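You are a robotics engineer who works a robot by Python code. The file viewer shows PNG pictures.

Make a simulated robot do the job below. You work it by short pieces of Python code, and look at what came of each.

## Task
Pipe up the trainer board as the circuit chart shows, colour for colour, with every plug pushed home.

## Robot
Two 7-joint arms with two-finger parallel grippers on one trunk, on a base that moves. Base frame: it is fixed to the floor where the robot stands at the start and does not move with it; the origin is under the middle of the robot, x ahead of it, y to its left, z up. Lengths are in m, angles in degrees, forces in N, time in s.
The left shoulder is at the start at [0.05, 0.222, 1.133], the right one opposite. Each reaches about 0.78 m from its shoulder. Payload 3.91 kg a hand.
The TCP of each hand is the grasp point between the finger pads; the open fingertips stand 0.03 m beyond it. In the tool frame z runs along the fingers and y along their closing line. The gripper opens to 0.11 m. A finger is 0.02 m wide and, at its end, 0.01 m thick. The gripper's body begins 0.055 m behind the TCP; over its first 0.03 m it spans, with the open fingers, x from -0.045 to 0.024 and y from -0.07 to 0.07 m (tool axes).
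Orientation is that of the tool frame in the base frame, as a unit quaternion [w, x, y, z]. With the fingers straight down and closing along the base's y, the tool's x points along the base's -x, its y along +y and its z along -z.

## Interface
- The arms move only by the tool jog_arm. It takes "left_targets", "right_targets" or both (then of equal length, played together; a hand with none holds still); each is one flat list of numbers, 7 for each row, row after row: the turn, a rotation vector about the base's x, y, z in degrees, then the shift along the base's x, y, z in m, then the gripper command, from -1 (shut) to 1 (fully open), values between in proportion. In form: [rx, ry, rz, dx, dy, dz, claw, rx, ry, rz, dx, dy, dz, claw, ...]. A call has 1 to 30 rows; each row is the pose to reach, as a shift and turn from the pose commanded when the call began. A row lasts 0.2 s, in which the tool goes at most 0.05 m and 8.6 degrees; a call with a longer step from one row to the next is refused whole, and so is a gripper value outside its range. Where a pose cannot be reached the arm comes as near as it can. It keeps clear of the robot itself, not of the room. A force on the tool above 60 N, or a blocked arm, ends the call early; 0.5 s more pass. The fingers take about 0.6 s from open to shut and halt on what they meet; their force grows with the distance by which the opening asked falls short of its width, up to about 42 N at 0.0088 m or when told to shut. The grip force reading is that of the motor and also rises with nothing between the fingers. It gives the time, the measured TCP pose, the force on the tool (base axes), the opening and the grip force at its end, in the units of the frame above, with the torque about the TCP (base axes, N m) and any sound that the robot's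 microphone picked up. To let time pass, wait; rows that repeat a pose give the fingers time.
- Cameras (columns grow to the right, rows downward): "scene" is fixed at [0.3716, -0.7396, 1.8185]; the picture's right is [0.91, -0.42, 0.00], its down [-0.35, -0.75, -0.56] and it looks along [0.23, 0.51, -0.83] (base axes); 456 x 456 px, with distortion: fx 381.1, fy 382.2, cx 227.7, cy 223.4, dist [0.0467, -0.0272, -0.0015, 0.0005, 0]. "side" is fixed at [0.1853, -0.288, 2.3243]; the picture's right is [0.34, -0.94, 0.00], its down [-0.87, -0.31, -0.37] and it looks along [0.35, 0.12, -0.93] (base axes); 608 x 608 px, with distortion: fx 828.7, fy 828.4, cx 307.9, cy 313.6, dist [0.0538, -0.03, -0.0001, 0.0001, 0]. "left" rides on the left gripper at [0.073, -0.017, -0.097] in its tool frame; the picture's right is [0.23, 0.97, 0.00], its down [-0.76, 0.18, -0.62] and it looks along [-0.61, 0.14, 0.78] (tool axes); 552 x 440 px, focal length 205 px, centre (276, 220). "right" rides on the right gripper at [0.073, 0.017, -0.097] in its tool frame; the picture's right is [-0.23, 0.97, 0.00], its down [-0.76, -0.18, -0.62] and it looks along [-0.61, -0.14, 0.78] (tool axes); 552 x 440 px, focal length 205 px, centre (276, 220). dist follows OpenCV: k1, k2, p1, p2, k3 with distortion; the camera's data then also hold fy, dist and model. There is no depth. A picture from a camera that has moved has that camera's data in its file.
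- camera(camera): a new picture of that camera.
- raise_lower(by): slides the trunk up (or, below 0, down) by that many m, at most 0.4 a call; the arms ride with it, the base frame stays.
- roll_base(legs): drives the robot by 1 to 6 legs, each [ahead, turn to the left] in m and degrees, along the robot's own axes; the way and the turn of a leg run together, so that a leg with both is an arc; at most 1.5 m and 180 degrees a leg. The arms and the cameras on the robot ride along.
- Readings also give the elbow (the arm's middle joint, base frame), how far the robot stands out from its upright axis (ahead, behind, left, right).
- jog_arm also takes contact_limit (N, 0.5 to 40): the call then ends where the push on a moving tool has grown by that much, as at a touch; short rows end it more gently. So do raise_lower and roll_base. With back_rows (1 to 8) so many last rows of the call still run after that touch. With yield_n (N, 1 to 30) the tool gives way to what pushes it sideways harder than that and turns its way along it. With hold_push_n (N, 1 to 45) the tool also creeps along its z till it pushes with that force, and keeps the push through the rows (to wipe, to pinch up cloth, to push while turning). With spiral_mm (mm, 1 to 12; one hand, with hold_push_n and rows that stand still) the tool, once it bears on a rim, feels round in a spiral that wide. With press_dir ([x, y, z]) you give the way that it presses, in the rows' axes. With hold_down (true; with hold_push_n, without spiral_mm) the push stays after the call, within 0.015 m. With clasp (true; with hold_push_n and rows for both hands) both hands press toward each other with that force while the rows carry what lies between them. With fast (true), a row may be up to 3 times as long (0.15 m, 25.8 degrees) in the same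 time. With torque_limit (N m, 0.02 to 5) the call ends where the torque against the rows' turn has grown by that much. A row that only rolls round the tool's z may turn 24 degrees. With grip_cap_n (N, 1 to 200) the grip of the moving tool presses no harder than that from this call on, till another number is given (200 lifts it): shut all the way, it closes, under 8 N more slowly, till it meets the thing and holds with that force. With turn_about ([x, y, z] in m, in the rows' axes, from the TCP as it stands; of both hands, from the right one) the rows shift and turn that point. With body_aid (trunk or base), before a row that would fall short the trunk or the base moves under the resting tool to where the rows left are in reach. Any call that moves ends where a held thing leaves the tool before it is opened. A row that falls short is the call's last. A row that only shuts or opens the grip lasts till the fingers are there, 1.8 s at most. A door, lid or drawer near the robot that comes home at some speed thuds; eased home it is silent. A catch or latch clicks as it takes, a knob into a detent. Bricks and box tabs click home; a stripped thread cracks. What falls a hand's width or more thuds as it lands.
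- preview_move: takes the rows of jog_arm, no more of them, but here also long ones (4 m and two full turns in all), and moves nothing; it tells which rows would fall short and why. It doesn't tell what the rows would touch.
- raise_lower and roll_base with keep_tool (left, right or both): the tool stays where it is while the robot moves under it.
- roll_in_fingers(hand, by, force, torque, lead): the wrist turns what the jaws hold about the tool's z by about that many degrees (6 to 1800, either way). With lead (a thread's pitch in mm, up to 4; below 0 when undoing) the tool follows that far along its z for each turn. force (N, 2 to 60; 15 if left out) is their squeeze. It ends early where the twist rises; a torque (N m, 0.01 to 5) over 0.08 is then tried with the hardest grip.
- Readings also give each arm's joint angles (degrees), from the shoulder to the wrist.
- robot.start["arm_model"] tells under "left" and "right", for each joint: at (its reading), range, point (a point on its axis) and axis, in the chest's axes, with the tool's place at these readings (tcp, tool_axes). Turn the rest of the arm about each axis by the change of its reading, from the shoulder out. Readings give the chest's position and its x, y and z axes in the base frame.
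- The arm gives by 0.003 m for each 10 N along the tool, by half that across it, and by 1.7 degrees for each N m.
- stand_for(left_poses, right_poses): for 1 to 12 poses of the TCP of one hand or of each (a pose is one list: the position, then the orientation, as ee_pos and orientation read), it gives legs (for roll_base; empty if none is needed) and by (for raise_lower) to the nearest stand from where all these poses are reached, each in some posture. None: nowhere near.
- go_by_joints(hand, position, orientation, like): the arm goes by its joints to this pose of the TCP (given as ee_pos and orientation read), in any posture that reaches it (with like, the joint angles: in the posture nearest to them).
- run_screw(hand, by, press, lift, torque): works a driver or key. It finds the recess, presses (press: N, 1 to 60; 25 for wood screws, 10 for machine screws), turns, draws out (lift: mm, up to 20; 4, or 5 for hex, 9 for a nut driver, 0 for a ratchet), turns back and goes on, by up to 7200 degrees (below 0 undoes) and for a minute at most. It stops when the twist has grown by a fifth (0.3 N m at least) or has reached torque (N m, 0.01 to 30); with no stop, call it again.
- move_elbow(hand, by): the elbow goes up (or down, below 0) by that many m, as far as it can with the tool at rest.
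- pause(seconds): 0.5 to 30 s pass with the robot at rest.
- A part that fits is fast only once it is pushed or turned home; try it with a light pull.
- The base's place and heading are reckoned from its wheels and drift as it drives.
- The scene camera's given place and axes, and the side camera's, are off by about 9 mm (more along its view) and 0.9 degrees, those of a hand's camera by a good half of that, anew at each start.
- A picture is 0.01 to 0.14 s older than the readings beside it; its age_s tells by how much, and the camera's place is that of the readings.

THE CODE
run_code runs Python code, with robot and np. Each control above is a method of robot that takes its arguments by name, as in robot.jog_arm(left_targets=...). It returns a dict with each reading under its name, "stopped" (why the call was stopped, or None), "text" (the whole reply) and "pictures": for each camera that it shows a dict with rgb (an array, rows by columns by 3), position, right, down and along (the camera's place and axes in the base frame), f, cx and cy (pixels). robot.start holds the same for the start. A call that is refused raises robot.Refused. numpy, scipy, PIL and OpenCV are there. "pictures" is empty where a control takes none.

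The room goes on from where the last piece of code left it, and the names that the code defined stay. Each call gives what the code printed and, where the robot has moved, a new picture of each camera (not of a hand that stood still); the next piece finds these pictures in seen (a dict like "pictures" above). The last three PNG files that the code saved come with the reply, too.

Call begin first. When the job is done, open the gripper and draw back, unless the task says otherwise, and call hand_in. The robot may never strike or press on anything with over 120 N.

Request:
begin()

```text
The code runs in /workdir/runs/start0.
time_s: 0.0
left_ee_pos: [0.5393, 0.0615, 1.1514]
left_orientation: [0.0, 0.001, 1.0, 0.0]
left_ft_force: [-0.1, 0.2, 0.3]
left_moment: [-0.02, 0.01, -0.01]
left_finger_gap: 0.1098
left_grasp_force: 0.0
left_joint angles: [110.3, 5.7, -82.9, 46.0, -81.2, 110.3, -136.8]
left_elbow: [0.3282, 0.2304, 1.24]
right_ee_pos: [0.3096, -0.2571, 1.1401]
right_orientation: [0.0, 0.0, 1.0, 0.0]
right_ft_force: [0.3, 0.1, -0.4]
right_moment: [0.0, 0.02, -0.01]
right_finger_gap: 0.1098
right_grasp_force: 0.0
right_joint angles: [-5.1, 131.2, 30.3, 119.9, -43.9, 86.2, -138.3]
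right_elbow: [0.0881, -0.439, 1.3351]
trunk travel left (down, up): [-0.375, 0.107]
robot x, y, heading: [0.0023, 0.0008, -0.0]
stands out: [0.587, 0.293, 0.299, 0.514]
chest position: [-0.0002, 0.0008, 1.1323]
chest axes: [[1.0, 0.0, 0.0], [0.0, 1.0, 0.0], [0.0, 0.0, 1.0]]
at 0 s; pictures: scene, right, left, side
```

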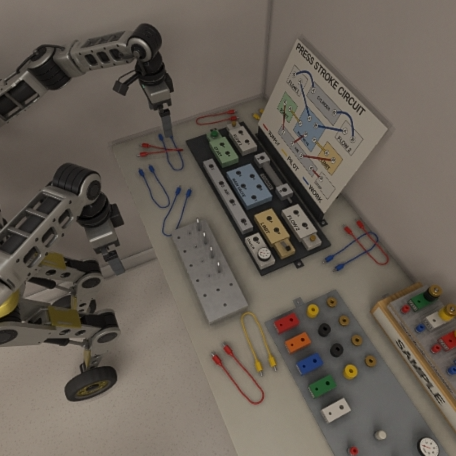

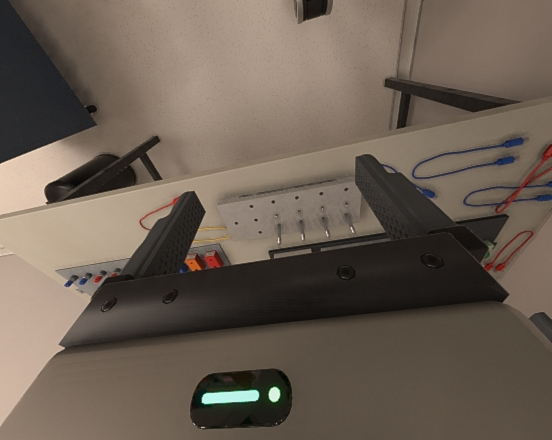

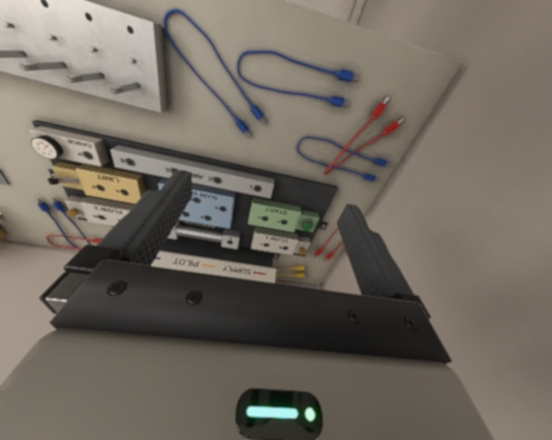

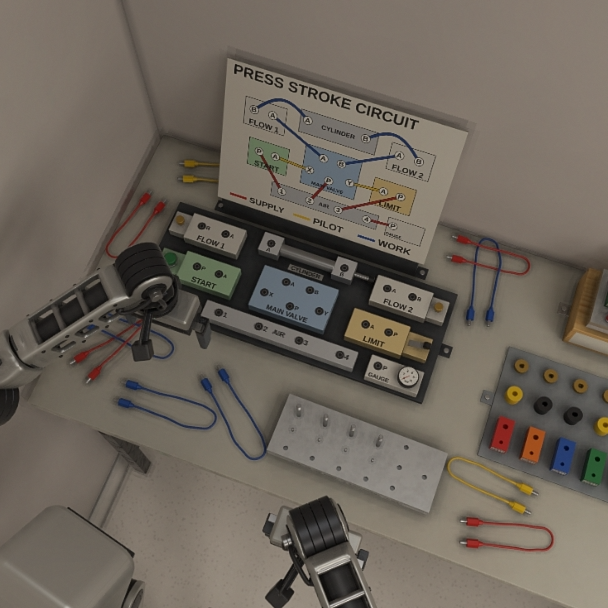

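```python
import cv2, numpy as np, os
from PIL import Image
print(robot.start.keys())
P=robot.start['pictures']
for k,v in P.items():
    print(k,{a:b for a,b in v.items() if a!='rgb'})
print(robot.start['arm_model'])
def crop(rgb,x0,y0,x1,y1,s,name):
    im=Image.fromarray(rgb[y0:y1,x0:x1]).resize((int((x1-x0)*s),int((y1-y0)*s)),Image.BICUBIC); im.save(name)
crop(P['side']['rgb'],200,40,480,280,4,'a.png')
crop(P['side']['rgb'],140,180,470,420,4,'b.png')
crop(P['scene']['rgb'],100,20,456,456,3,'c.png')
```

```text
dict_keys(['stopped', 'text', 'time_s', 'left_ee_pos', 'left_orientation', 'left_ft_force', 'left_moment', 'left_finger_gap', 'left_grasp_force', 'left_joint angles', 'left_elbow', 'right_ee_pos', 'right_orientation', 'right_ft_force', 'right_moment', 'right_finger_gap', 'right_grasp_force', 'right_joint angles', 'right_elbow', 'trunk travel left (down, up)', 'robot x, y, heading', 'stands out', 'chest position', 'chest axes', 'pictures', 'arm_model'])
scene {'position': array([ 0.3716, -0.7396,  1.8185]), 'right': array([ 0.9083, -0.4183,  0.    ]), 'down': array([-0.3462, -0.7517, -0.5613]), 'along': array([ 0.2348,  0.5098, -0.8276]), 'f': 381.1, 'cx': 227.7, 'cy': 223.4, 'fy': 382.2, 'dist': array([ 0.0467, -0.0272, -0.0015,  0.0005,  0.    ]), 'model': 'radial', 'age_s': 0.043}
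right {'position': array([ 0.2367, -0.2415,  1.2361]), 'right': array([0.2262, 0.974 , 0.0021]), 'down': array([ 0.7627, -0.1784,  0.6217]), 'along': array([ 0.606 , -0.1391, -0.7832]), 'f': 205.1, 'cx': 276.0, 'cy': 220.0, 'age_s': 0.036}
left {'position': array([0.4651, 0.0465, 1.2488]), 'right': array([-2.254e-01,  9.743e-01,  5.000e-04]), 'down': array([0.7625, 0.176 , 0.6225]), 'along': array([ 0.6064,  0.1406, -0.7826]), 'f': 205.1, 'cx': 276.0, 'cy': 220.0, 'age_s': 0.026}
side {'position': array([ 0.1853, -0.288 ,  2.3243]), 'right': array([ 0.3366, -0.9417,  0.    ]), 'down': array([-0.8746, -0.3126, -0.3706]), 'along': array([ 0.349 ,  0.1247, -0.9288]), 'f': 828.7, 'cx': 307.9, 'cy': 313.6, 'fy': 828.4, 'dist': array([ 0.0538, -0.03  , -0.0001,  0.0001,  0.    ]), 'model': 'radial', 'age_s': 0.034}
{'left': {'at': [110.27, 5.65, -82.87, 45.97, -81.19, 110.34, -136.82], 'range': [[-66.0, 170.0], [-23.0, 147.0], [-147.0, 147.0], [2.0, 144.0], [-164.0, 164.0], [-115.0, 115.0], [-172.0, 172.0]], 'point': [[0.05, 0.1578, 0.0], [0.05, 0.2222, 0.0], [0.1333, 0.231, 0.0308], [0.3288, 0.2318, 0.1056], [0.4046, 0.1878, 0.1405], [0.5385, 0.0622, 0.2086], [0.5385, 0.0622, 0.1536]], 'axis': [[0.0, -1.0, 0.0], [-0.3464, 0.0, 0.9381], [-0.9335, -0.0985, -0.3448], [0.3552, -0.1235, -0.9266], [-0.6838, 0.6415, -0.3476], [0.6842, 0.7293, -0.0001], [0.0001, 0.0001, 1.0]], 'slides': [False, False, False, False, False, False, False], 'tcp': [0.5385, 0.0622, 0.0186], 'tool_axes': [[-1.0, -0.0002, 0.0001], [-0.0002, 1.0, -0.0001], [-0.0001, -0.0001, -1.0]]}, 'right': {'at': [-5.14, 131.17, 30.35, 119.95, -43.91, 86.19, -138.31], 'range': [[-66.0, 170.0], [-23.0, 147.0], [-147.0, 147.0], [2.0, 144.0], [-164.0, 164.0], [-115.0, 115.0], [-172.0, 172.0]], 'point': [[0.05, -0.1578, 0.0],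 [0.05, -0.2222, 0.0], [0.0553, -0.2894, 0.0585], [0.0854, -0.4396, 0.2012], [0.164, -0.3881, 0.2094], [0.3099, -0.2581, 0.1965], [0.3099, -0.2581, 0.1415]], 'axis': [[0.0, -1.0, 0.0], [-0.996, 0.0, 0.0896], [0.059, -0.7527, 0.6557], [-0.445, 0.5681, 0.6923], [0.7448, 0.664, -0.0661], [-0.6654, 0.7465, 0.0004], [0.0, 0.0006, -1.0]], 'slides': [False, False, False, False, False, False, False], 'tcp': [0.3099, -0.258, 0.0065], 'tool_axes': [[-1.0, -0.0004, 0.0], [-0.0004, 1.0, 0.0006], [0.0, 0.0006, -1.0]]}}
at 0 s; pictures: a.png, b.png, c.png
```

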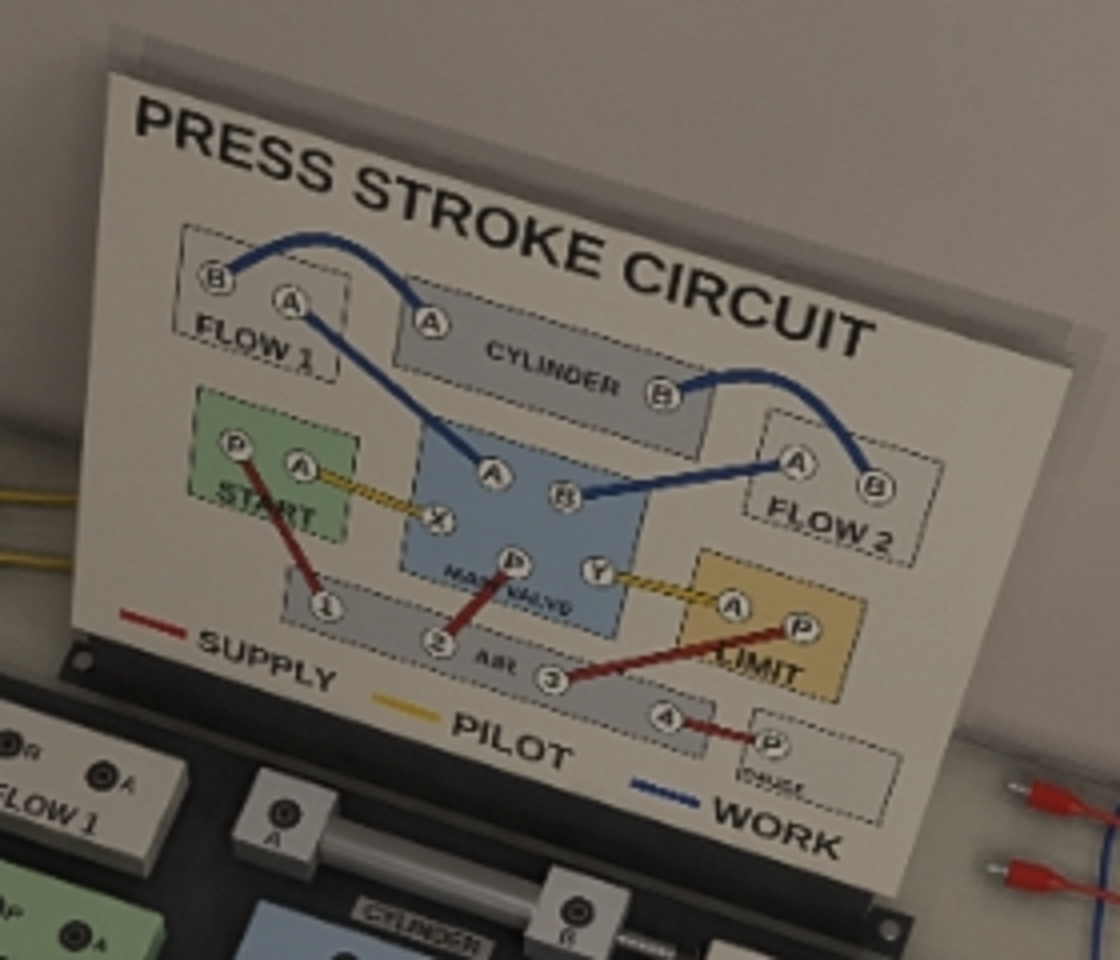

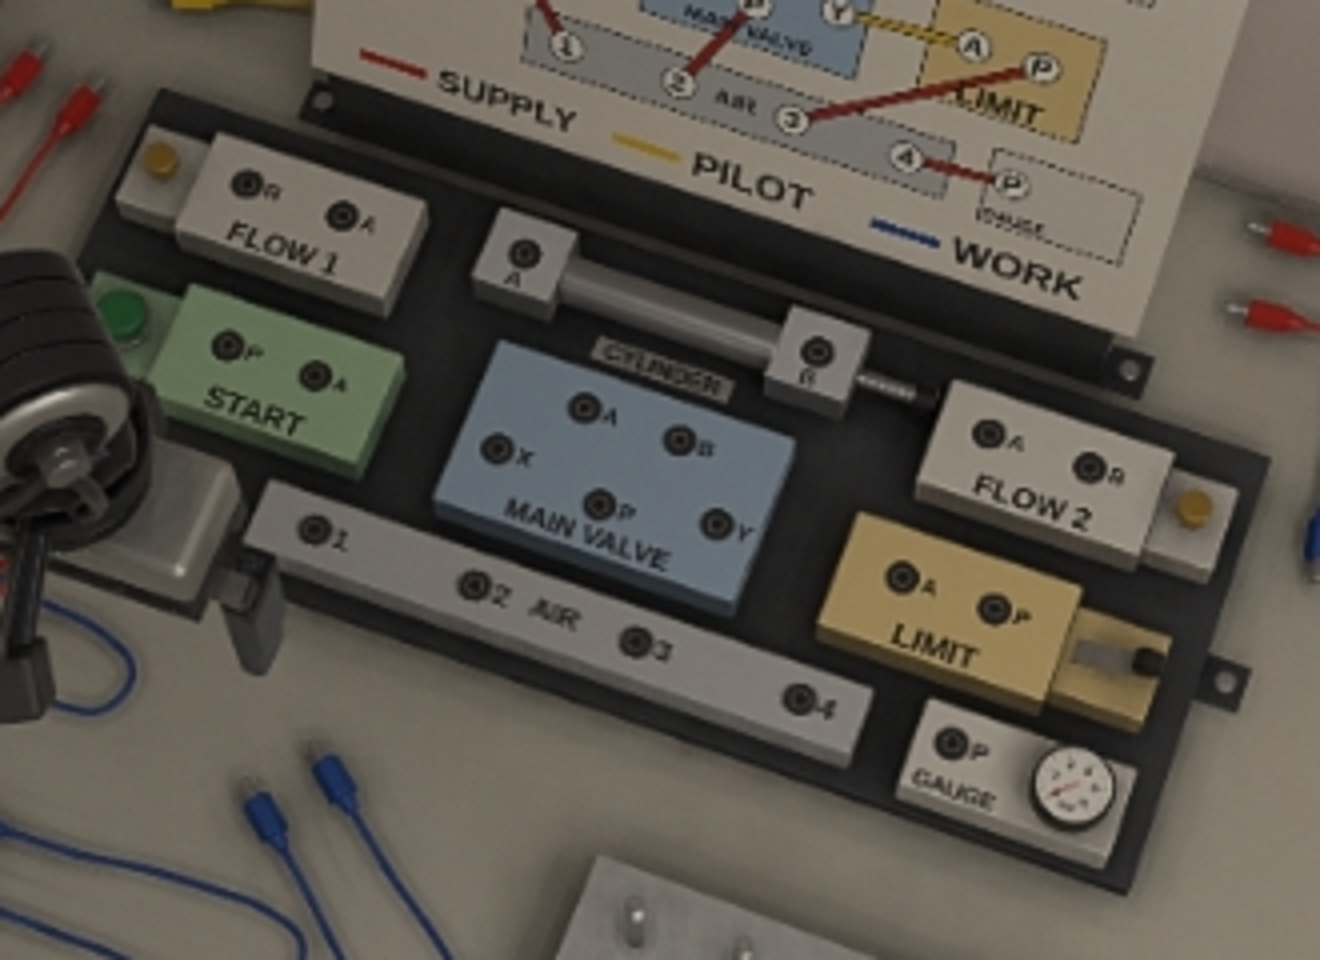

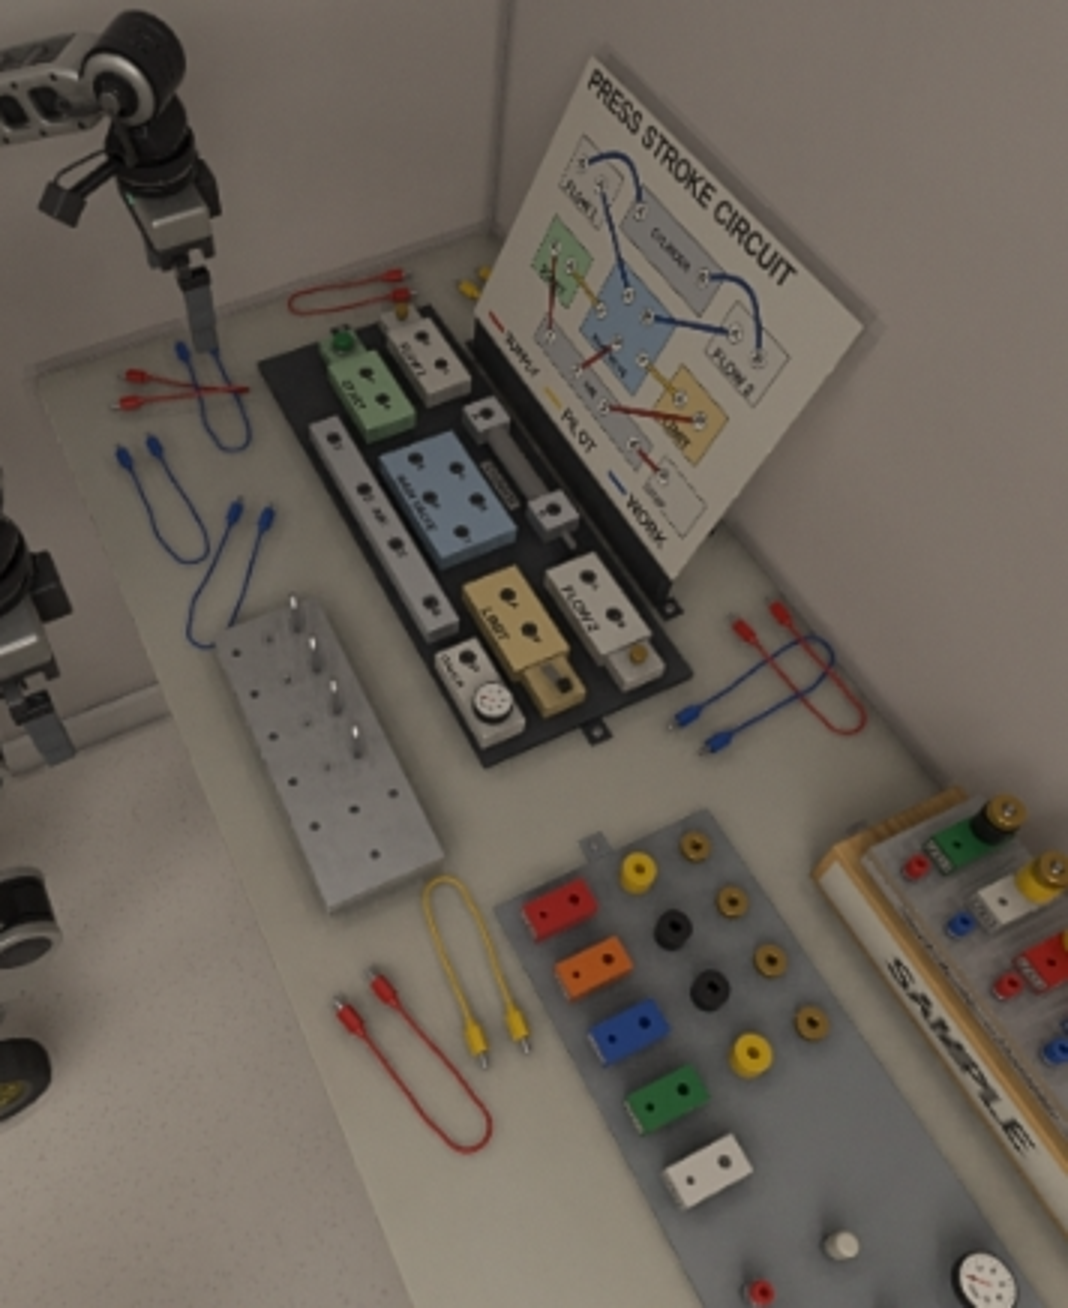

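```python
from scipy.spatial.transform import Rotation as Rot
from scipy.optimize import least_squares
def camK(c):
    fy=c.get('fy',c['f'])
    return np.array([[c['f'],0,c['cx']],[0,fy,c['cy']],[0,0,1.]]), np.array(c.get('dist',np.zeros(5)),float)
def camR(c):
    return np.array([c['right'],c['down'],c['along']],float)
def ray(c,uv):
    K,d=camK(c)
    p=cv2.undistortPoints(np.array([[uv]],float),K,d)[0,0]
    v=camR(c).T@np.array([p[0],p[1],1.]); return np.array(c['position'],float),v/np.linalg.norm(v)
def proj(c,X):
    K,d=camK(c); X=np.atleast_2d(np.array(X,float))
    q=(X-c['position'])@camR(c).T
    x=q[:,0]/q[:,2]; y=q[:,1]/q[:,2]; r2=x*x+y*y
    f=1+d[0]*r2+d[1]*r2**2+d[4]*r2**3
    xd=x*f+2*d[2]*x*y+d[3]*(r2+2*x*x); yd=y*f+d[2]*(r2+2*y*y)+2*d[3]*x*y
    return np.stack([K[0,0]*xd+K[0,2],K[1,1]*yd+K[1,2]],1)
def onz(c,uv,z):
    o,v=ray(c,uv); return o+v*(z-o[2])/v[2]
def tri(obs):
    A=np.zeros((3,3));b=np.zeros(3)
    rs=[ray(c,uv) for c,uv in obs]
    for o,v in rs:
        M=np.eye(3)-np.outer(v,v);A+=M;b+=M@o
    X=np.linalg.solve(A,b)
    return X,[float(np.linalg.norm(np.cross(X-o,v))) for o,v in rs]
np.set_printoptions(precision=4,suppress=True,linewidth=160)
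sb={'F1B':(247,184),'F1A':(342,215),'CA':(524,253),'CB':(817,351),'F2A':(988,433),'F2B':(1088,467),'SP':(227,345),'SA':(315,375),'MA':(584,408),'MB':(679,440),'MX':(496,449),'MP':(599,505),'MY':(716,524),'LA':(902,577),'LP':(994,608),'A1':(314,529),'A2':(474,585),'A3':(636,641),'A4':(799,698),'GP':(950,743)}
sc={'F1B':(422,337),'F1A':(442,366),'CA':(487,414),'CB':(553,510),'F2A':(588,577),'F2B':(614,615),'SP':(366,373),'SA':(383,399),'MA':(457,468),'MB':(478,499),'MX':(415,458),'MP':(430,498),'MY':(462,533),'LA':(508,595),'LP':(530,630),'A1':(333,439),'A2':(364,490),'A3':(396,545),'A4':(432,603),'GP':(468,658)}
side_px={k:(140+(u+.5)/4-.5,180+(v+.5)/4-.5) for k,(u,v) in sb.items()}
scene_px={k:(100+(u+.5)/3-.5,20+(v+.5)/3-.5) for k,(u,v) in sc.items()}
port0={}
for k in sb:
    X,e=tri([(P['side'],side_px[k]),(P['scene'],scene_px[k])]); port0[k]=X; print(k,X,np.round(e,4))
for n,a,b in [('redtip',(462,519),(100+340/3,20+1003/3)),('yel',(535,493),(100+526/3,20+1048/3)),('blue',(121,402),(100+123/3,20+455/3)),('chartTL',(228,58),(100+593/3,20+55/3)),('chartTR',(468,132),(100+863/3,20+327/3)),('chartBL',(218,197),(100+476/3,20+318/3)),('chartBR',(424,264),(100+671/3,20+580/3)),('corner',(162,135),(100+495/3,20+233/3))]:
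    print(n,tri([(P['side'],a),(P['scene'],b)]))
crop(P['side']['rgb'],50,130,290,480,4,'a.png')
crop(P['side']['rgb'],400,200,608,580,3.5,'b.png')
crop(P['left']['rgb'],130,0,480,300,4,'c.png')
```

```text
F1B [0.8314 0.1611 0.8915] [0.0038 0.0038]
F1A [0.8333 0.1126 0.8875] [0.004 0.004]
CA [0.8427 0.0213 0.8915] [0.0046 0.0046]
CB [ 0.8409 -0.1286  0.8928] [0.005 0.005]
F2A [ 0.8287 -0.2183  0.8935] [0.0062 0.0062]
F2B [ 0.8285 -0.2678  0.8927] [0.0065 0.0065]
SP [0.7497 0.1385 0.888 ] [0.0037 0.0037]
SA [0.7497 0.0931 0.8883] [0.0042 0.0042]
MA [ 0.7773 -0.0337  0.8899] [0.0054 0.0054]
MB [ 0.7771 -0.0818  0.8908] [0.0059 0.0059]
MX [ 0.7432 -0.0018  0.8895] [0.005 0.005]
MP [ 0.734  -0.057   0.8874] [0.0054 0.0054]
MY [ 0.7439 -0.1118  0.8863] [0.0055 0.0055]
LA [ 0.7476 -0.2024  0.8898] [0.0065 0.0065]
LP [ 0.7477 -0.2472  0.889 ] [0.0065 0.0065]
A1 [0.677  0.0651 0.8842] [0.0037 0.0037]
A2 [ 0.6772 -0.0154  0.8842] [0.0048 0.0048]
A3 [ 0.6768 -0.0958  0.8841] [0.005 0.005]
A4 [ 0.6775 -0.1757  0.8832] [0.0064 0.0064]
GP [ 0.6804 -0.2477  0.8834] [0.0067 0.0067]
redtip (array([ 0.4613, -0.476 ,  0.8314]), [0.01022139292147519, 0.010221392921475088])
yel (array([ 0.5649, -0.5796,  0.8439]), [0.008906281504616637, 0.008906281504616814])
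blue (array([0.4658, 0.1775, 0.8402]), [0.004095853345245467, 0.00409585334524558])
chartTL (array([0.9977, 0.1424, 1.1961]), [0.0020272630348563206, 0.0020272630348563483])
chartTR (array([ 0.9923, -0.2734,  1.1984]), [0.0035490947128887095, 0.0035490947128885134])
chartBL (array([0.8967, 0.1512, 0.9017]), [0.004331602794329977, 0.0043316027943299884])
chartBR (array([ 0.8864, -0.2708,  0.9199]), [0.005921352809236859, 0.00592135280923689])
corner (array([1.0198, 0.3311, 0.8519]), [0.00539797001818196, 0.005397970018181669])
at 0 s; pictures: a.png, b.png, c.png
```

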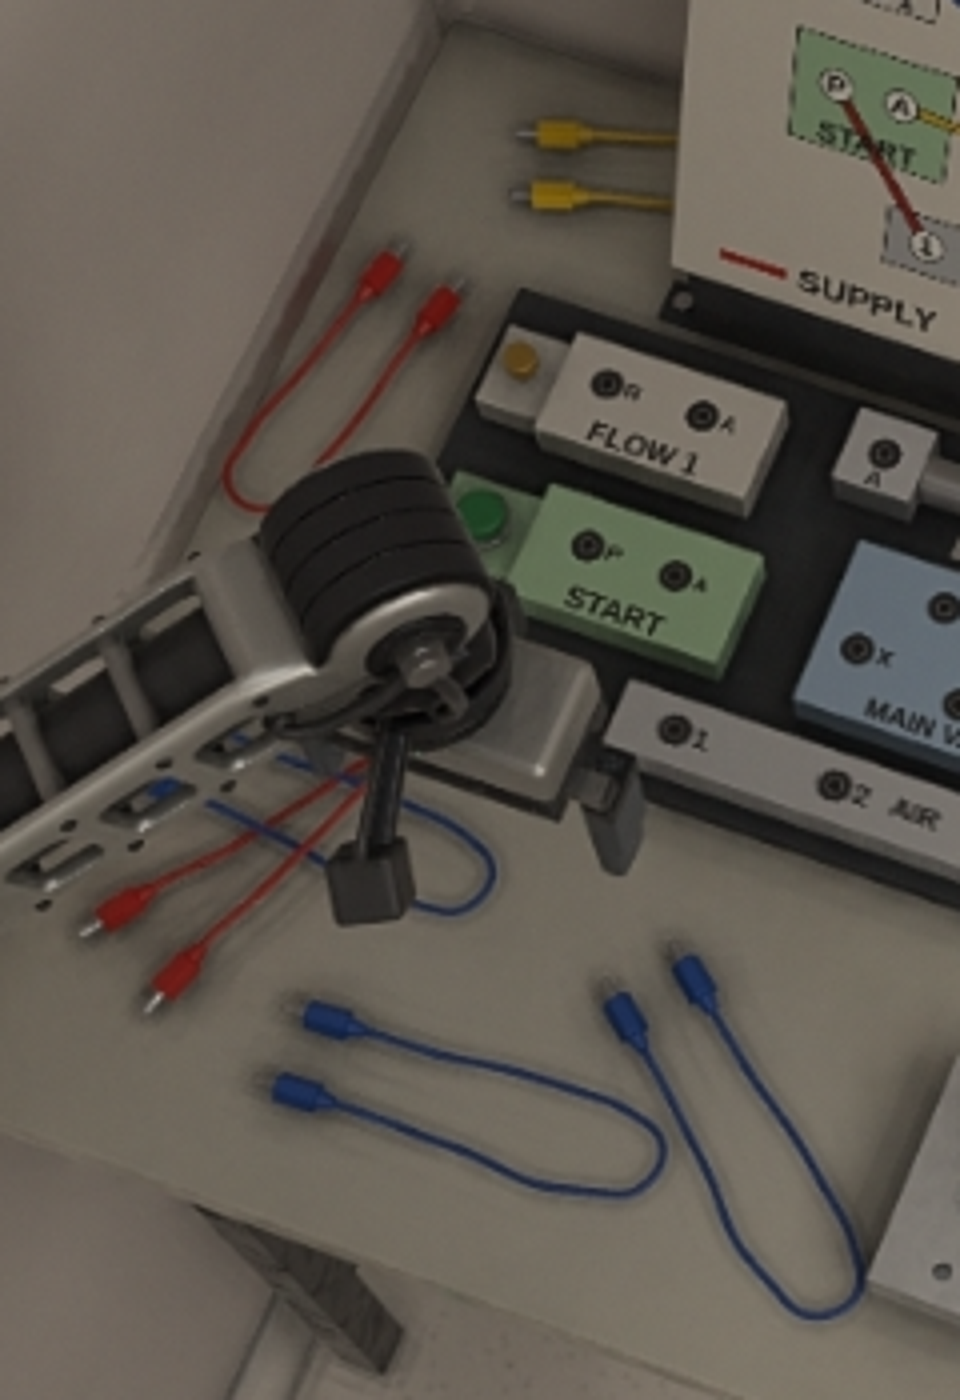

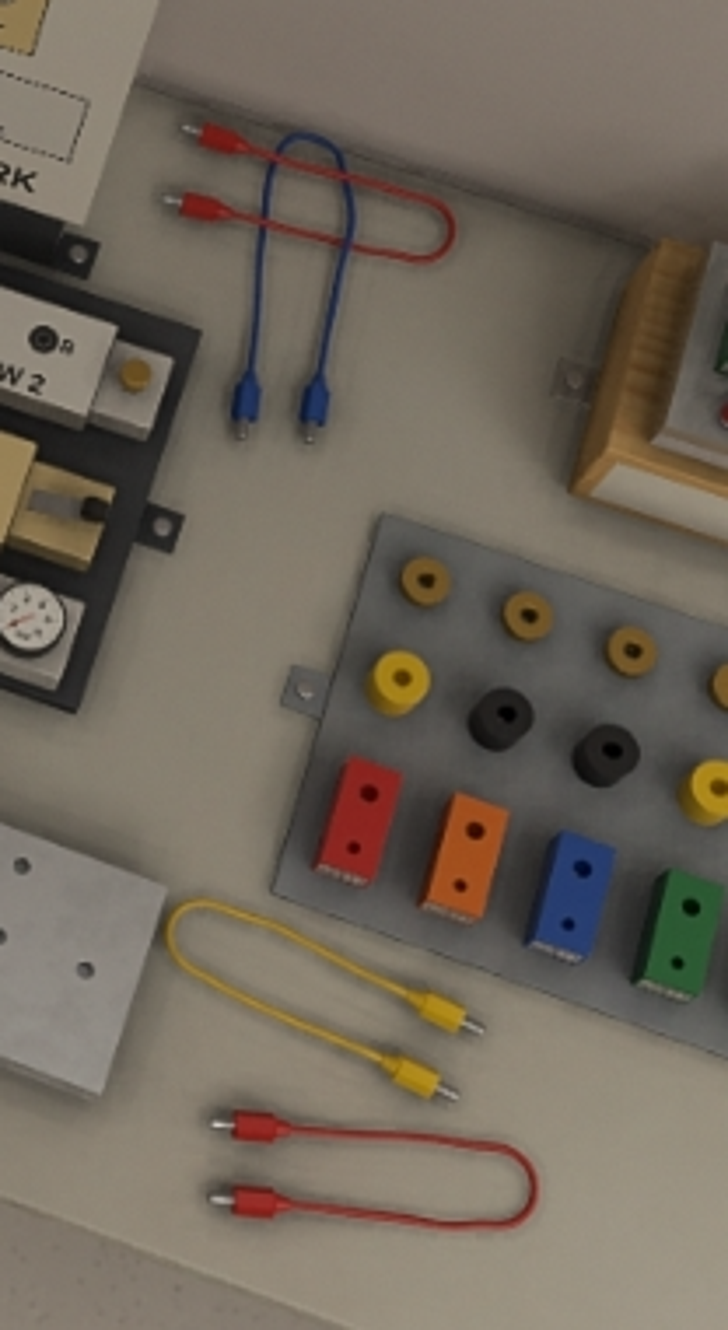

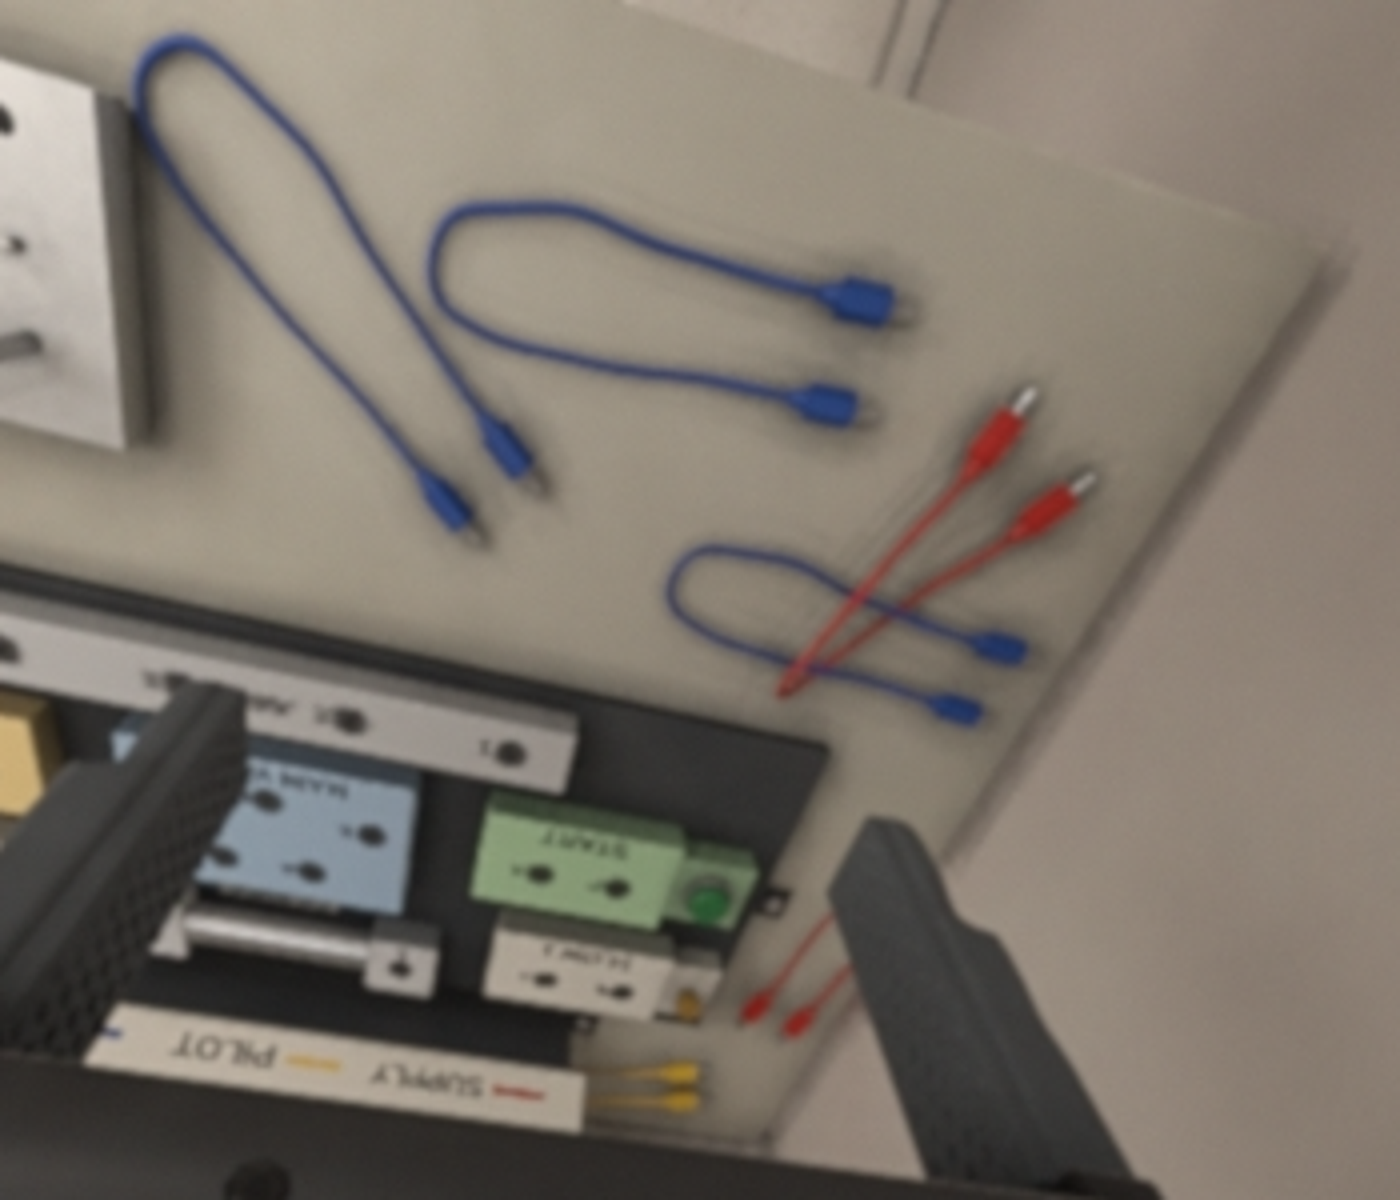

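```python
import pickle, time
S={'last':robot.start}
GR={'left':1.0,'right':1.0}
def q2R(q): return Rot.from_quat([q[1],q[2],q[3],q[0]]).as_matrix()
def R2q(R):
    q=Rot.from_matrix(R).as_quat(); return [float(q[3]),float(q[0]),float(q[1]),float(q[2])]
def upd(r):
    d=dict(S['last']); d.update(r); S['last']=d; return r
def pose(h,r=None):
    r=r or S['last']; return np.array(r[h+'_ee_pos'],float),q2R(r[h+'_orientation'])
def gap2c(g): return float(np.clip(g/0.11*2-1,-1,1))
r=robot.camera(camera='right'); print(r['text']); print(r.keys())
print(onz(P['scene'],(90,383),0.08),onz(P['scene'],(0,300),0.5))
for uv in [(0,410),(100,440),(300,513),(500,590)]: print(onz(P['side'],uv,0.84))
crop(P['scene']['rgb'],0,150,230,456,4,'a.png')
crop(P['right']['rgb'],0,0,552,320,2.5,'b.png')
print(robot.start['text'])
```

```text
taken
dict_keys(['stopped', 'text', 'taken', 'pictures'])
[-0.0115 -0.1682  0.08  ] [-0.1478  0.1134  0.5   ]
[0.3744 0.378  0.84  ]
[0.3842 0.1828 0.84  ]
[ 0.3835 -0.2025  0.84  ]
[ 0.3785 -0.5638  0.84  ]
time_s: 0.0
left_ee_pos: [0.5393, 0.0615, 1.1514]
left_orientation: [0.0, 0.001, 1.0, 0.0]
left_ft_force: [-0.1, 0.2, 0.3]
left_moment: [-0.02, 0.01, -0.01]
left_finger_gap: 0.1098
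left_grasp_force: 0.0
left_joint angles: [110.3, 5.7, -82.9, 46.0, -81.2, 110.3, -136.8]
left_elbow: [0.3282, 0.2304, 1.24]
right_ee_pos: [0.3096, -0.2571, 1.1401]
right_orientation: [0.0, 0.0, 1.0, 0.0]
right_ft_force: [0.3, 0.1, -0.4]
right_moment: [0.0, 0.02, -0.01]
right_finger_gap: 0.1098
right_grasp_force: 0.0
right_joint angles: [-5.1, 131.2, 30.3, 119.9, -43.9, 86.2, -138.3]
right_elbow: [0.0881, -0.439, 1.3351]
trunk travel left (down, up): [-0.375, 0.107]
robot x, y, heading: [0.0023, 0.0008, -0.0]
stands out: [0.587, 0.293, 0.299, 0.514]
chest position: [-0.0002, 0.0008, 1.1323]
chest axes: [[1.0, 0.0, 0.0], [0.0, 1.0, 0.0], [0.0, 0.0, 1.0]]
at 0 s; pictures: a.png, b.png
```

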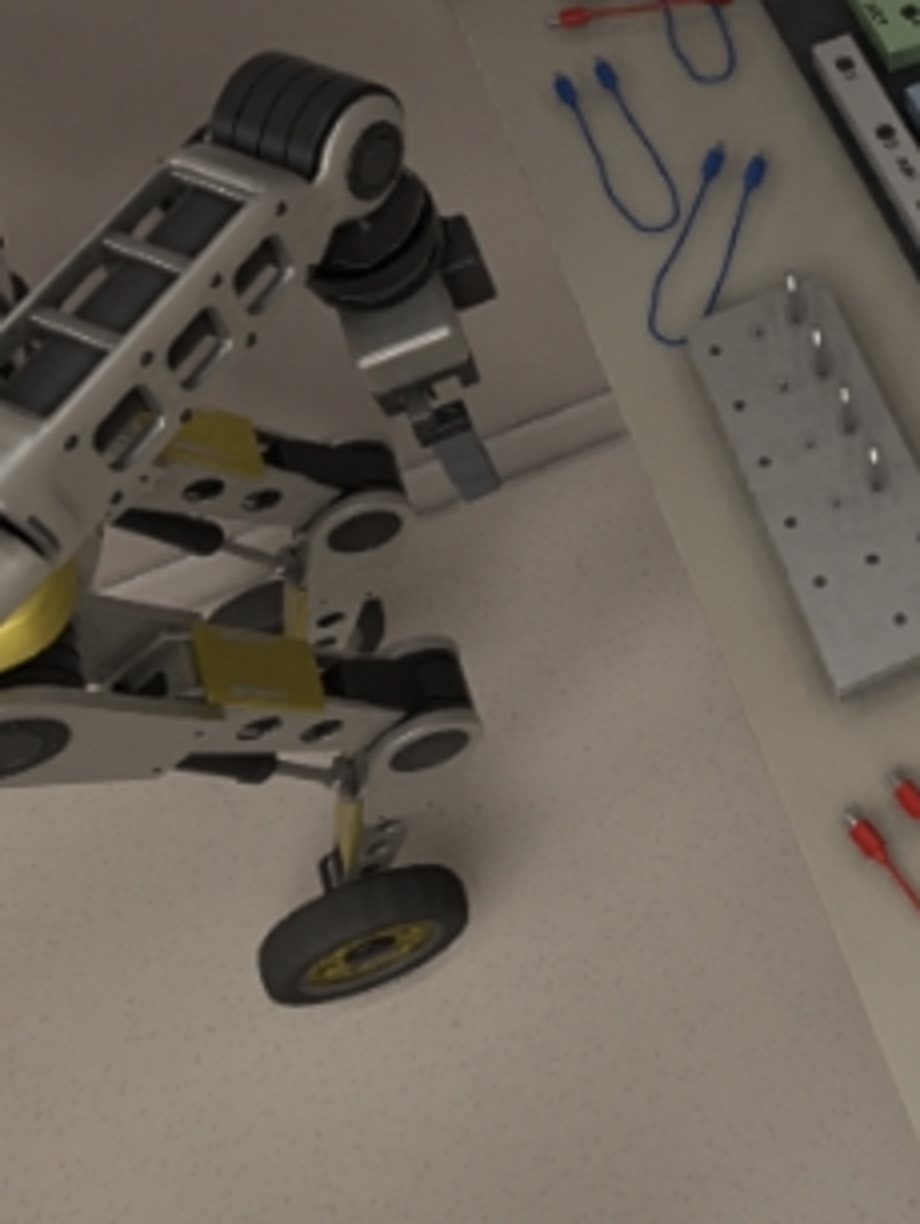

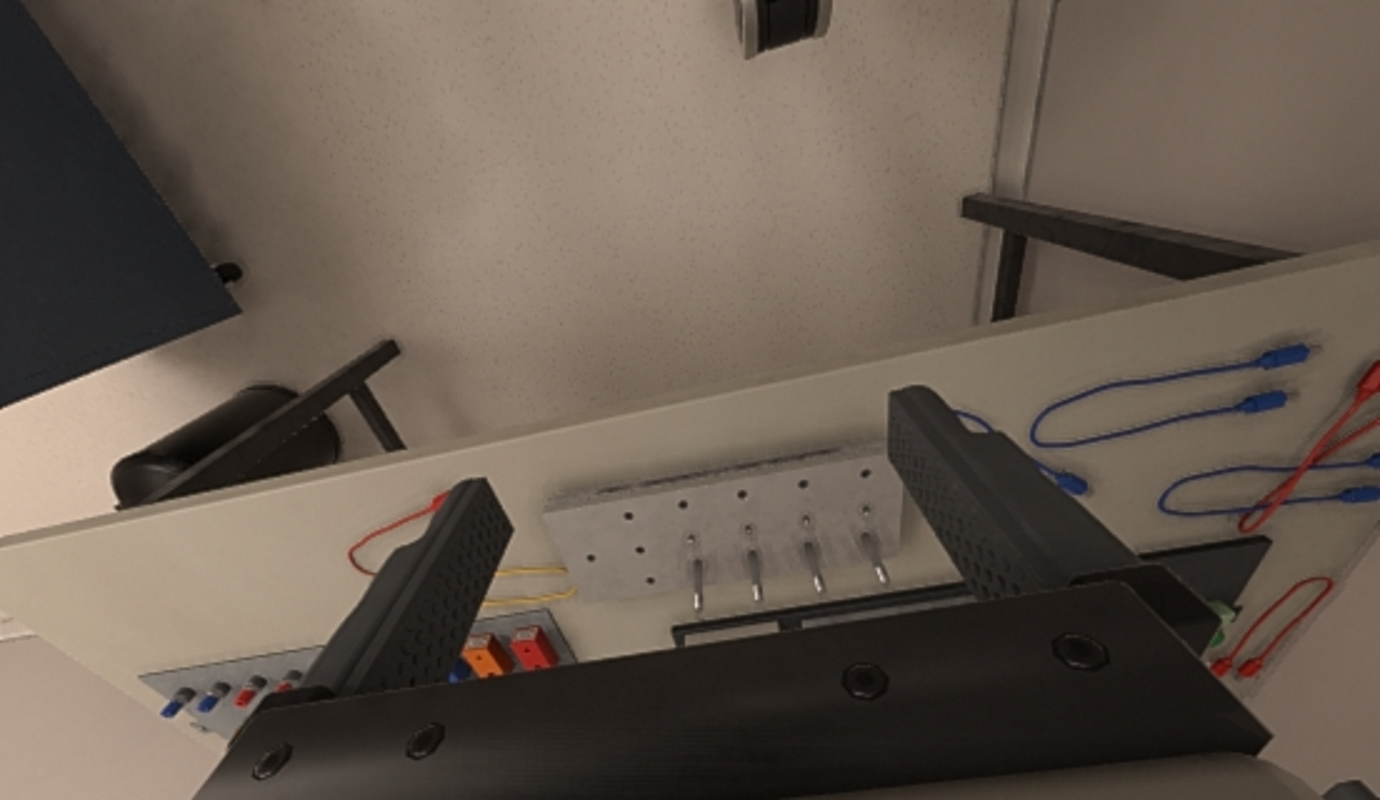

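```python
print('cab foot',onz(P['right'],(92,108),0.0),'leg L',onz(P['right'],(386,82),0.0),'leg R',onz(P['right'],(158,138),0.0),'skirt',onz(P['right'],(400,30),0.0),onz(P['right'],(390,125),0.0))
print('knee',tri([(P['right'],(313,15)),(P['scene'],(100,150+460/4))]))
print('wall',onz(P['side'],(162,135),0.84),onz(P['side'],(90,270),0.84),onz(P['scene'],(110,143),0.84),onz(P['scene'],(265,97),0.84))
H0={'B1':[(121,402),(127,384)],'B2':[(205,381),(222,371)],'R1':[(77,358),(91,377)],'R2':[(147,196),(162,205)],'Y1':[(187,163),(186,179)],'B4':[(470,317),(490,318)],'R3':[(461,239),(456,258)],'Y2':[(526,489),(519,508)],'R4':[(472,521),(472,543)]}
for k,v in H0.items(): print(k,[onz(P['side'],u,0.847) for u in v])
AM=robot.start['arm_model']
def fk(h,q,full=False):
    m=AM[h]; R=np.eye(3); t=np.zeros(3); pts=[]; axs=[]
    for i in range(7):
        p=np.array(m['point'][i]); a=np.array(m['axis'][i]); a=a/np.linalg.norm(a)
        pts.append(R@p+t); axs.append(R@a)
        Ri=Rot.from_rotvec(a*np.radians(q[i]-m['at'][i])).as_matrix()
        t=t+R@(p-Ri@p); R=R@Ri
    X=R@np.array(m['tcp'])+t; Rt=R@np.array(m['tool_axes']).T
    return (X,Rt,np.array(pts),np.array(axs)) if full else (X,Rt)
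for h in ['left','right']:
    X,Rt,pts,axs=fk(h,robot.start[h+'_joint angles'],True); print(X+robot.start['chest position'],Rt,pts)
    X,Rt,pts,axs=fk(h,[0,0,0,0,0,0,0],True); print('zero',X,Rt,pts,axs)
r=robot.preview_move(left_targets=[0,0,0,0.05,0,-0.05,1]); print(r)
```

```text
cab foot [ 0.2219 -1.2478  0.    ] leg L [0.4572 0.2768 0.    ] leg R [ 0.4412 -0.9932  0.    ] skirt [0.2697 0.3184 0.    ] [0.6739 0.3187 0.    ]
knee (array([ 0.2428, -0.1992,  0.9715]), [0.027873220698542627, 0.027873220698542662])
wall [1.0204 0.3359 0.84  ] [0.6859 0.345  0.84  ] [0.4105 0.3558 0.84  ] [1.0361 0.3497 0.84  ]
B1 [array([0.4604, 0.1746, 0.847 ]), array([0.4955, 0.1785, 0.847 ])]
B2 [array([0.5491, 0.0449, 0.847 ]), array([0.5778, 0.0225, 0.847 ])]
R1 [array([0.5106, 0.2872, 0.847 ]), array([0.4856, 0.2467, 0.847 ])]
R2 [array([0.8724, 0.3041, 0.847 ]), array([0.8637, 0.2674, 0.847 ])]
Y1 [array([0.9716, 0.2579, 0.847 ]), array([0.9358, 0.2452, 0.847 ])]
B4 [array([ 0.8381, -0.3839,  0.847 ]), array([ 0.849 , -0.4203,  0.847 ])]
R3 [array([ 0.993 , -0.3223,  0.847 ]), array([ 0.9495, -0.3245,  0.847 ])]
Y2 [array([ 0.5564, -0.5632,  0.847 ]), array([ 0.5203, -0.5596,  0.847 ])]
R4 [array([ 0.471 , -0.4886,  0.847 ]), array([ 0.4353, -0.4983,  0.847 ])]
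[0.5385 0.0633 1.1511] [[-1.     -0.0011  0.0011]
 [-0.0011  1.     -0.0001]
 [-0.0011 -0.0001 -1.    ]] [[0.05   0.1578 0.    ]
 [0.05   0.2222 0.    ]
 [0.1333 0.2311 0.0308]
 [0.3287 0.2321 0.1057]
 [0.4045 0.1881 0.1407]
 [0.5385 0.0625 0.2088]
 [0.5385 0.0625 0.1538]]
zero [ 0.05    0.2221 -0.7756] [[-1.      0.0001  0.0001]
 [ 0.0001  1.     -0.    ]
 [-0.0001 -0.     -1.    ]] [[ 0.05    0.1578  0.    ]
 [ 0.05    0.2222  0.    ]
 [ 0.05    0.2222 -0.0892]
 [ 0.07    0.2222 -0.2976]
 [ 0.05    0.2222 -0.3898]
 [ 0.05    0.2221 -0.5856]
 [ 0.05    0.2221 -0.6406]] [[ 0.     -1.      0.    ]
 [ 1.      0.     -0.0001]
 [-0.     -0.      1.    ]
 [-0.     -1.      0.    ]
 [-0.0001  0.0001  1.    ]
 [-0.0001 -1.      0.0001]
 [-0.0001  0.      1.    ]]
[ 0.3098 -0.2574  1.139 ] [[-1.      0.0009  0.0003]
 [ 0.0009  1.      0.0004]
 [-0.0003  0.0004 -1.    ]] [[ 0.05   -0.1578  0.    ]
 [ 0.05   -0.2222  0.    ]
 [ 0.0553 -0.2894  0.0585]
 [ 0.0853 -0.4395  0.2013]
 [ 0.1639 -0.3881  0.2096]
 [ 0.31   -0.2583  0.1967]
 [ 0.31   -0.2583  0.1417]]
zero [ 0.05   -0.2221 -0.7757] [[-1.     -0.     -0.0001]
 [-0.      1.     -0.    ]
 [ 0.0001 -0.     -1.    ]] [[ 0.05   -0.1578  0.    ]
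 [ 0.05   -0.2222  0.    ]
 [ 0.05   -0.2222 -0.0893]
 [ 0.07   -0.2222 -0.2977]
 [ 0.05   -0.2222 -0.3898]
 [ 0.05   -0.2222 -0.5857]
 [ 0.05   -0.2221 -0.6407]] [[ 0.     -1.      0.    ]
 [-1.      0.      0.    ]
 [ 0.     -0.0001 -1.    ]
 [ 0.0001 -1.      0.    ]
 [-0.     -0.     -1.    ]
 [ 0.     -1.     -0.    ]
 [-0.0001 -0.     -1.    ]]
{'stopped': None, 'text': 'every row is in reach', 'every row is in reach': '', 'pictures': {}}
at 0 s; pictures: scene, side
```

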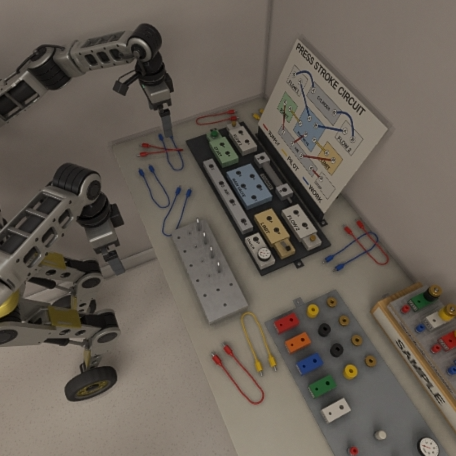

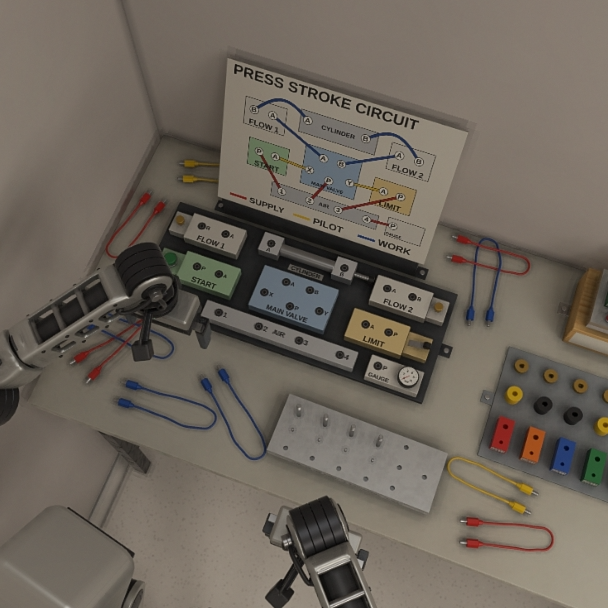

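```python
def brief(r,hs=('left','right')):
    for h in hs:
        print(h,np.array(r[h+'_ee_pos']),'F',r[h+'_ft_force'],'gap',r[h+'_finger_gap'],'gf',r[h+'_grasp_force'],'q',r[h+'_joint angles'],'elb',r[h+'_elbow'])
    if r.get('stopped'): print('STOPPED',r['stopped'])
rows=[]
for i in range(1,9): rows+=[0,0,-180*i/8*0.999,0.01*i,0,0.005*i,1]
print(robot.preview_move(right_targets=rows)['text'])
```

```text
every row is in reach
at 0 s; pictures: scene, side
```

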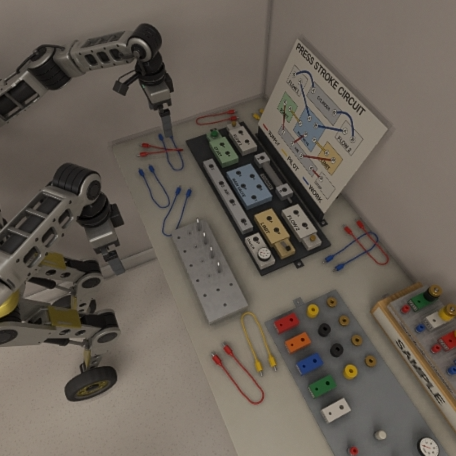

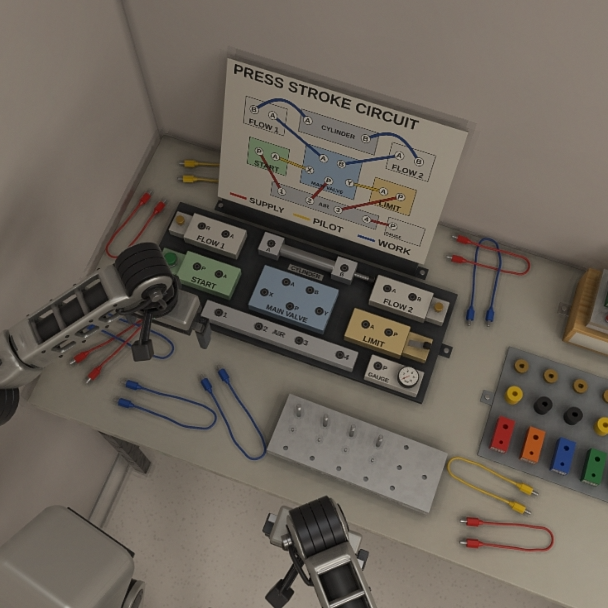

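```python
rows=[]
for i in range(1,9): rows+=[0,0,-179*i/8,0,0,0,1]
r=upd(robot.jog_arm(right_targets=rows)); brief(r)
print(r['text'])
```

```text
left [0.5392 0.0617 1.1514] F [-0.2, 0.5, -0.4] gap 0.1098 gf 0.1 q [110.3, 5.7, -82.9, 46.0, -81.2, 110.3, -136.8] elb [0.3282, 0.2304, 1.24]
right [ 0.3097 -0.2569  1.1402] F [-1.2, 0.0, -0.4] gap 0.1098 gf 0.0 q [-3.1, 133.6, 27.1, 119.9, -42.1, 84.2, 38.6] elb [0.0802, -0.4301, 1.3447]
time_s: 2.1
left_ee_pos: [0.5392, 0.0617, 1.1514]
left_orientation: [0.0, 0.001, 1.0, 0.0]
left_ft_force: [-0.2, 0.5, -0.4]
left_moment: [0.03, 0.01, -0.01]
left_finger_gap: 0.1098
left_grasp_force: 0.1
left_joint angles: [110.3, 5.7, -82.9, 46.0, -81.2, 110.3, -136.8]
left_elbow: [0.3282, 0.2304, 1.24]
right_ee_pos: [0.3097, -0.2569, 1.1402]
right_orientation: [0.0, 1.0, 0.008, 0.0]
right_ft_force: [-1.2, 0.0, -0.4]
right_moment: [0.0, 0.0, 0.03]
right_finger_gap: 0.1098
right_grasp_force: 0.0
right_joint angles: [-3.1, 133.6, 27.1, 119.9, -42.1, 84.2, 38.6]
right_elbow: [0.0802, -0.4301, 1.3447]
right joints allow a turn about the tool's z of: [140.0, -230.0]
trunk travel left (down, up): [-0.375, 0.107]
robot x, y, heading: [0.0023, 0.0008, -0.0]
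stands out: [0.587, 0.293, 0.299, 0.505]
chest position: [-0.0003, 0.0009, 1.1322]
chest axes: [[1.0, 0.0, 0.0001], [0.0, 1.0, -0.0002], [-0.0001, 0.0002, 1.0]]
at 2 s; pictures: scene, right, side
```

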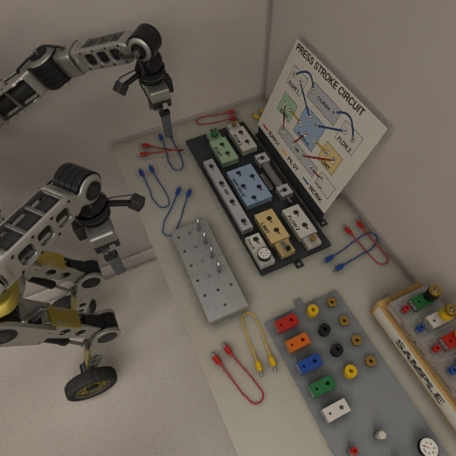

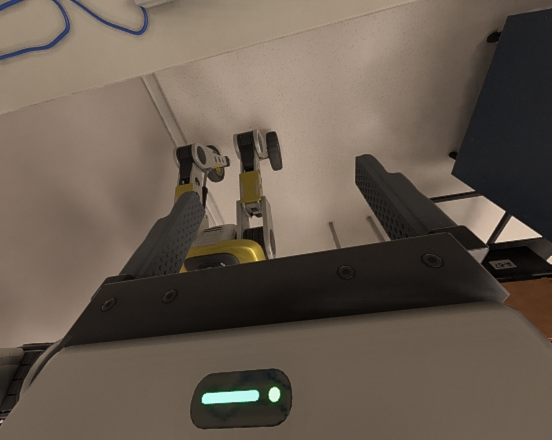

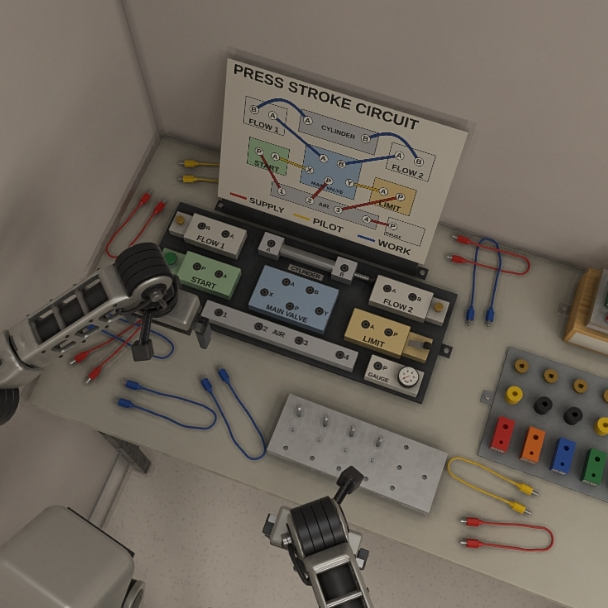

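```python
r=upd(robot.roll_base(legs=[[0.08,-30],[0.03,-20],[0.13,0],[0,50]])); print(r['text'])
```

```text
time_s: 8.3
left_ee_pos: [0.7224, -0.0778, 1.1514]
left_orientation: [0.0, 0.001, 1.0, 0.0]
left_ft_force: [0.3, -0.4, 0.5]
left_moment: [-0.01, 0.02, 0.0]
left_finger_gap: 0.1098
left_grasp_force: 0.0
left_joint angles: [110.3, 5.6, -82.8, 45.9, -81.2, 110.3, -136.8]
left_elbow: [0.5155, 0.0903, 1.2353]
right_ee_pos: [0.4938, -0.3971, 1.1402]
right_orientation: [-0.003, 1.0, 0.01, 0.0]
right_ft_force: [0.5, -0.8, -0.6]
right_moment: [-0.02, -0.03, 0.02]
right_finger_gap: 0.1098
right_grasp_force: 0.1
right_joint angles: [-3.1, 133.7, 27.1, 119.8, -42.1, 84.2, 38.3]
right_elbow: [0.2621, -0.5716, 1.3447]
trunk travel left (down, up): [-0.375, 0.108]
robot x, y, heading: [0.1845, -0.1373, 0.2]
stands out: [0.587, 0.293, 0.298, 0.506]
chest position: [0.1839, -0.1387, 1.1336]
chest axes: [[1.0, -0.0018, 0.0], [0.0018, 1.0, 0.0002], [0.0, -0.0002, 1.0]]
at 8 s; pictures: scene, right, left, side
```

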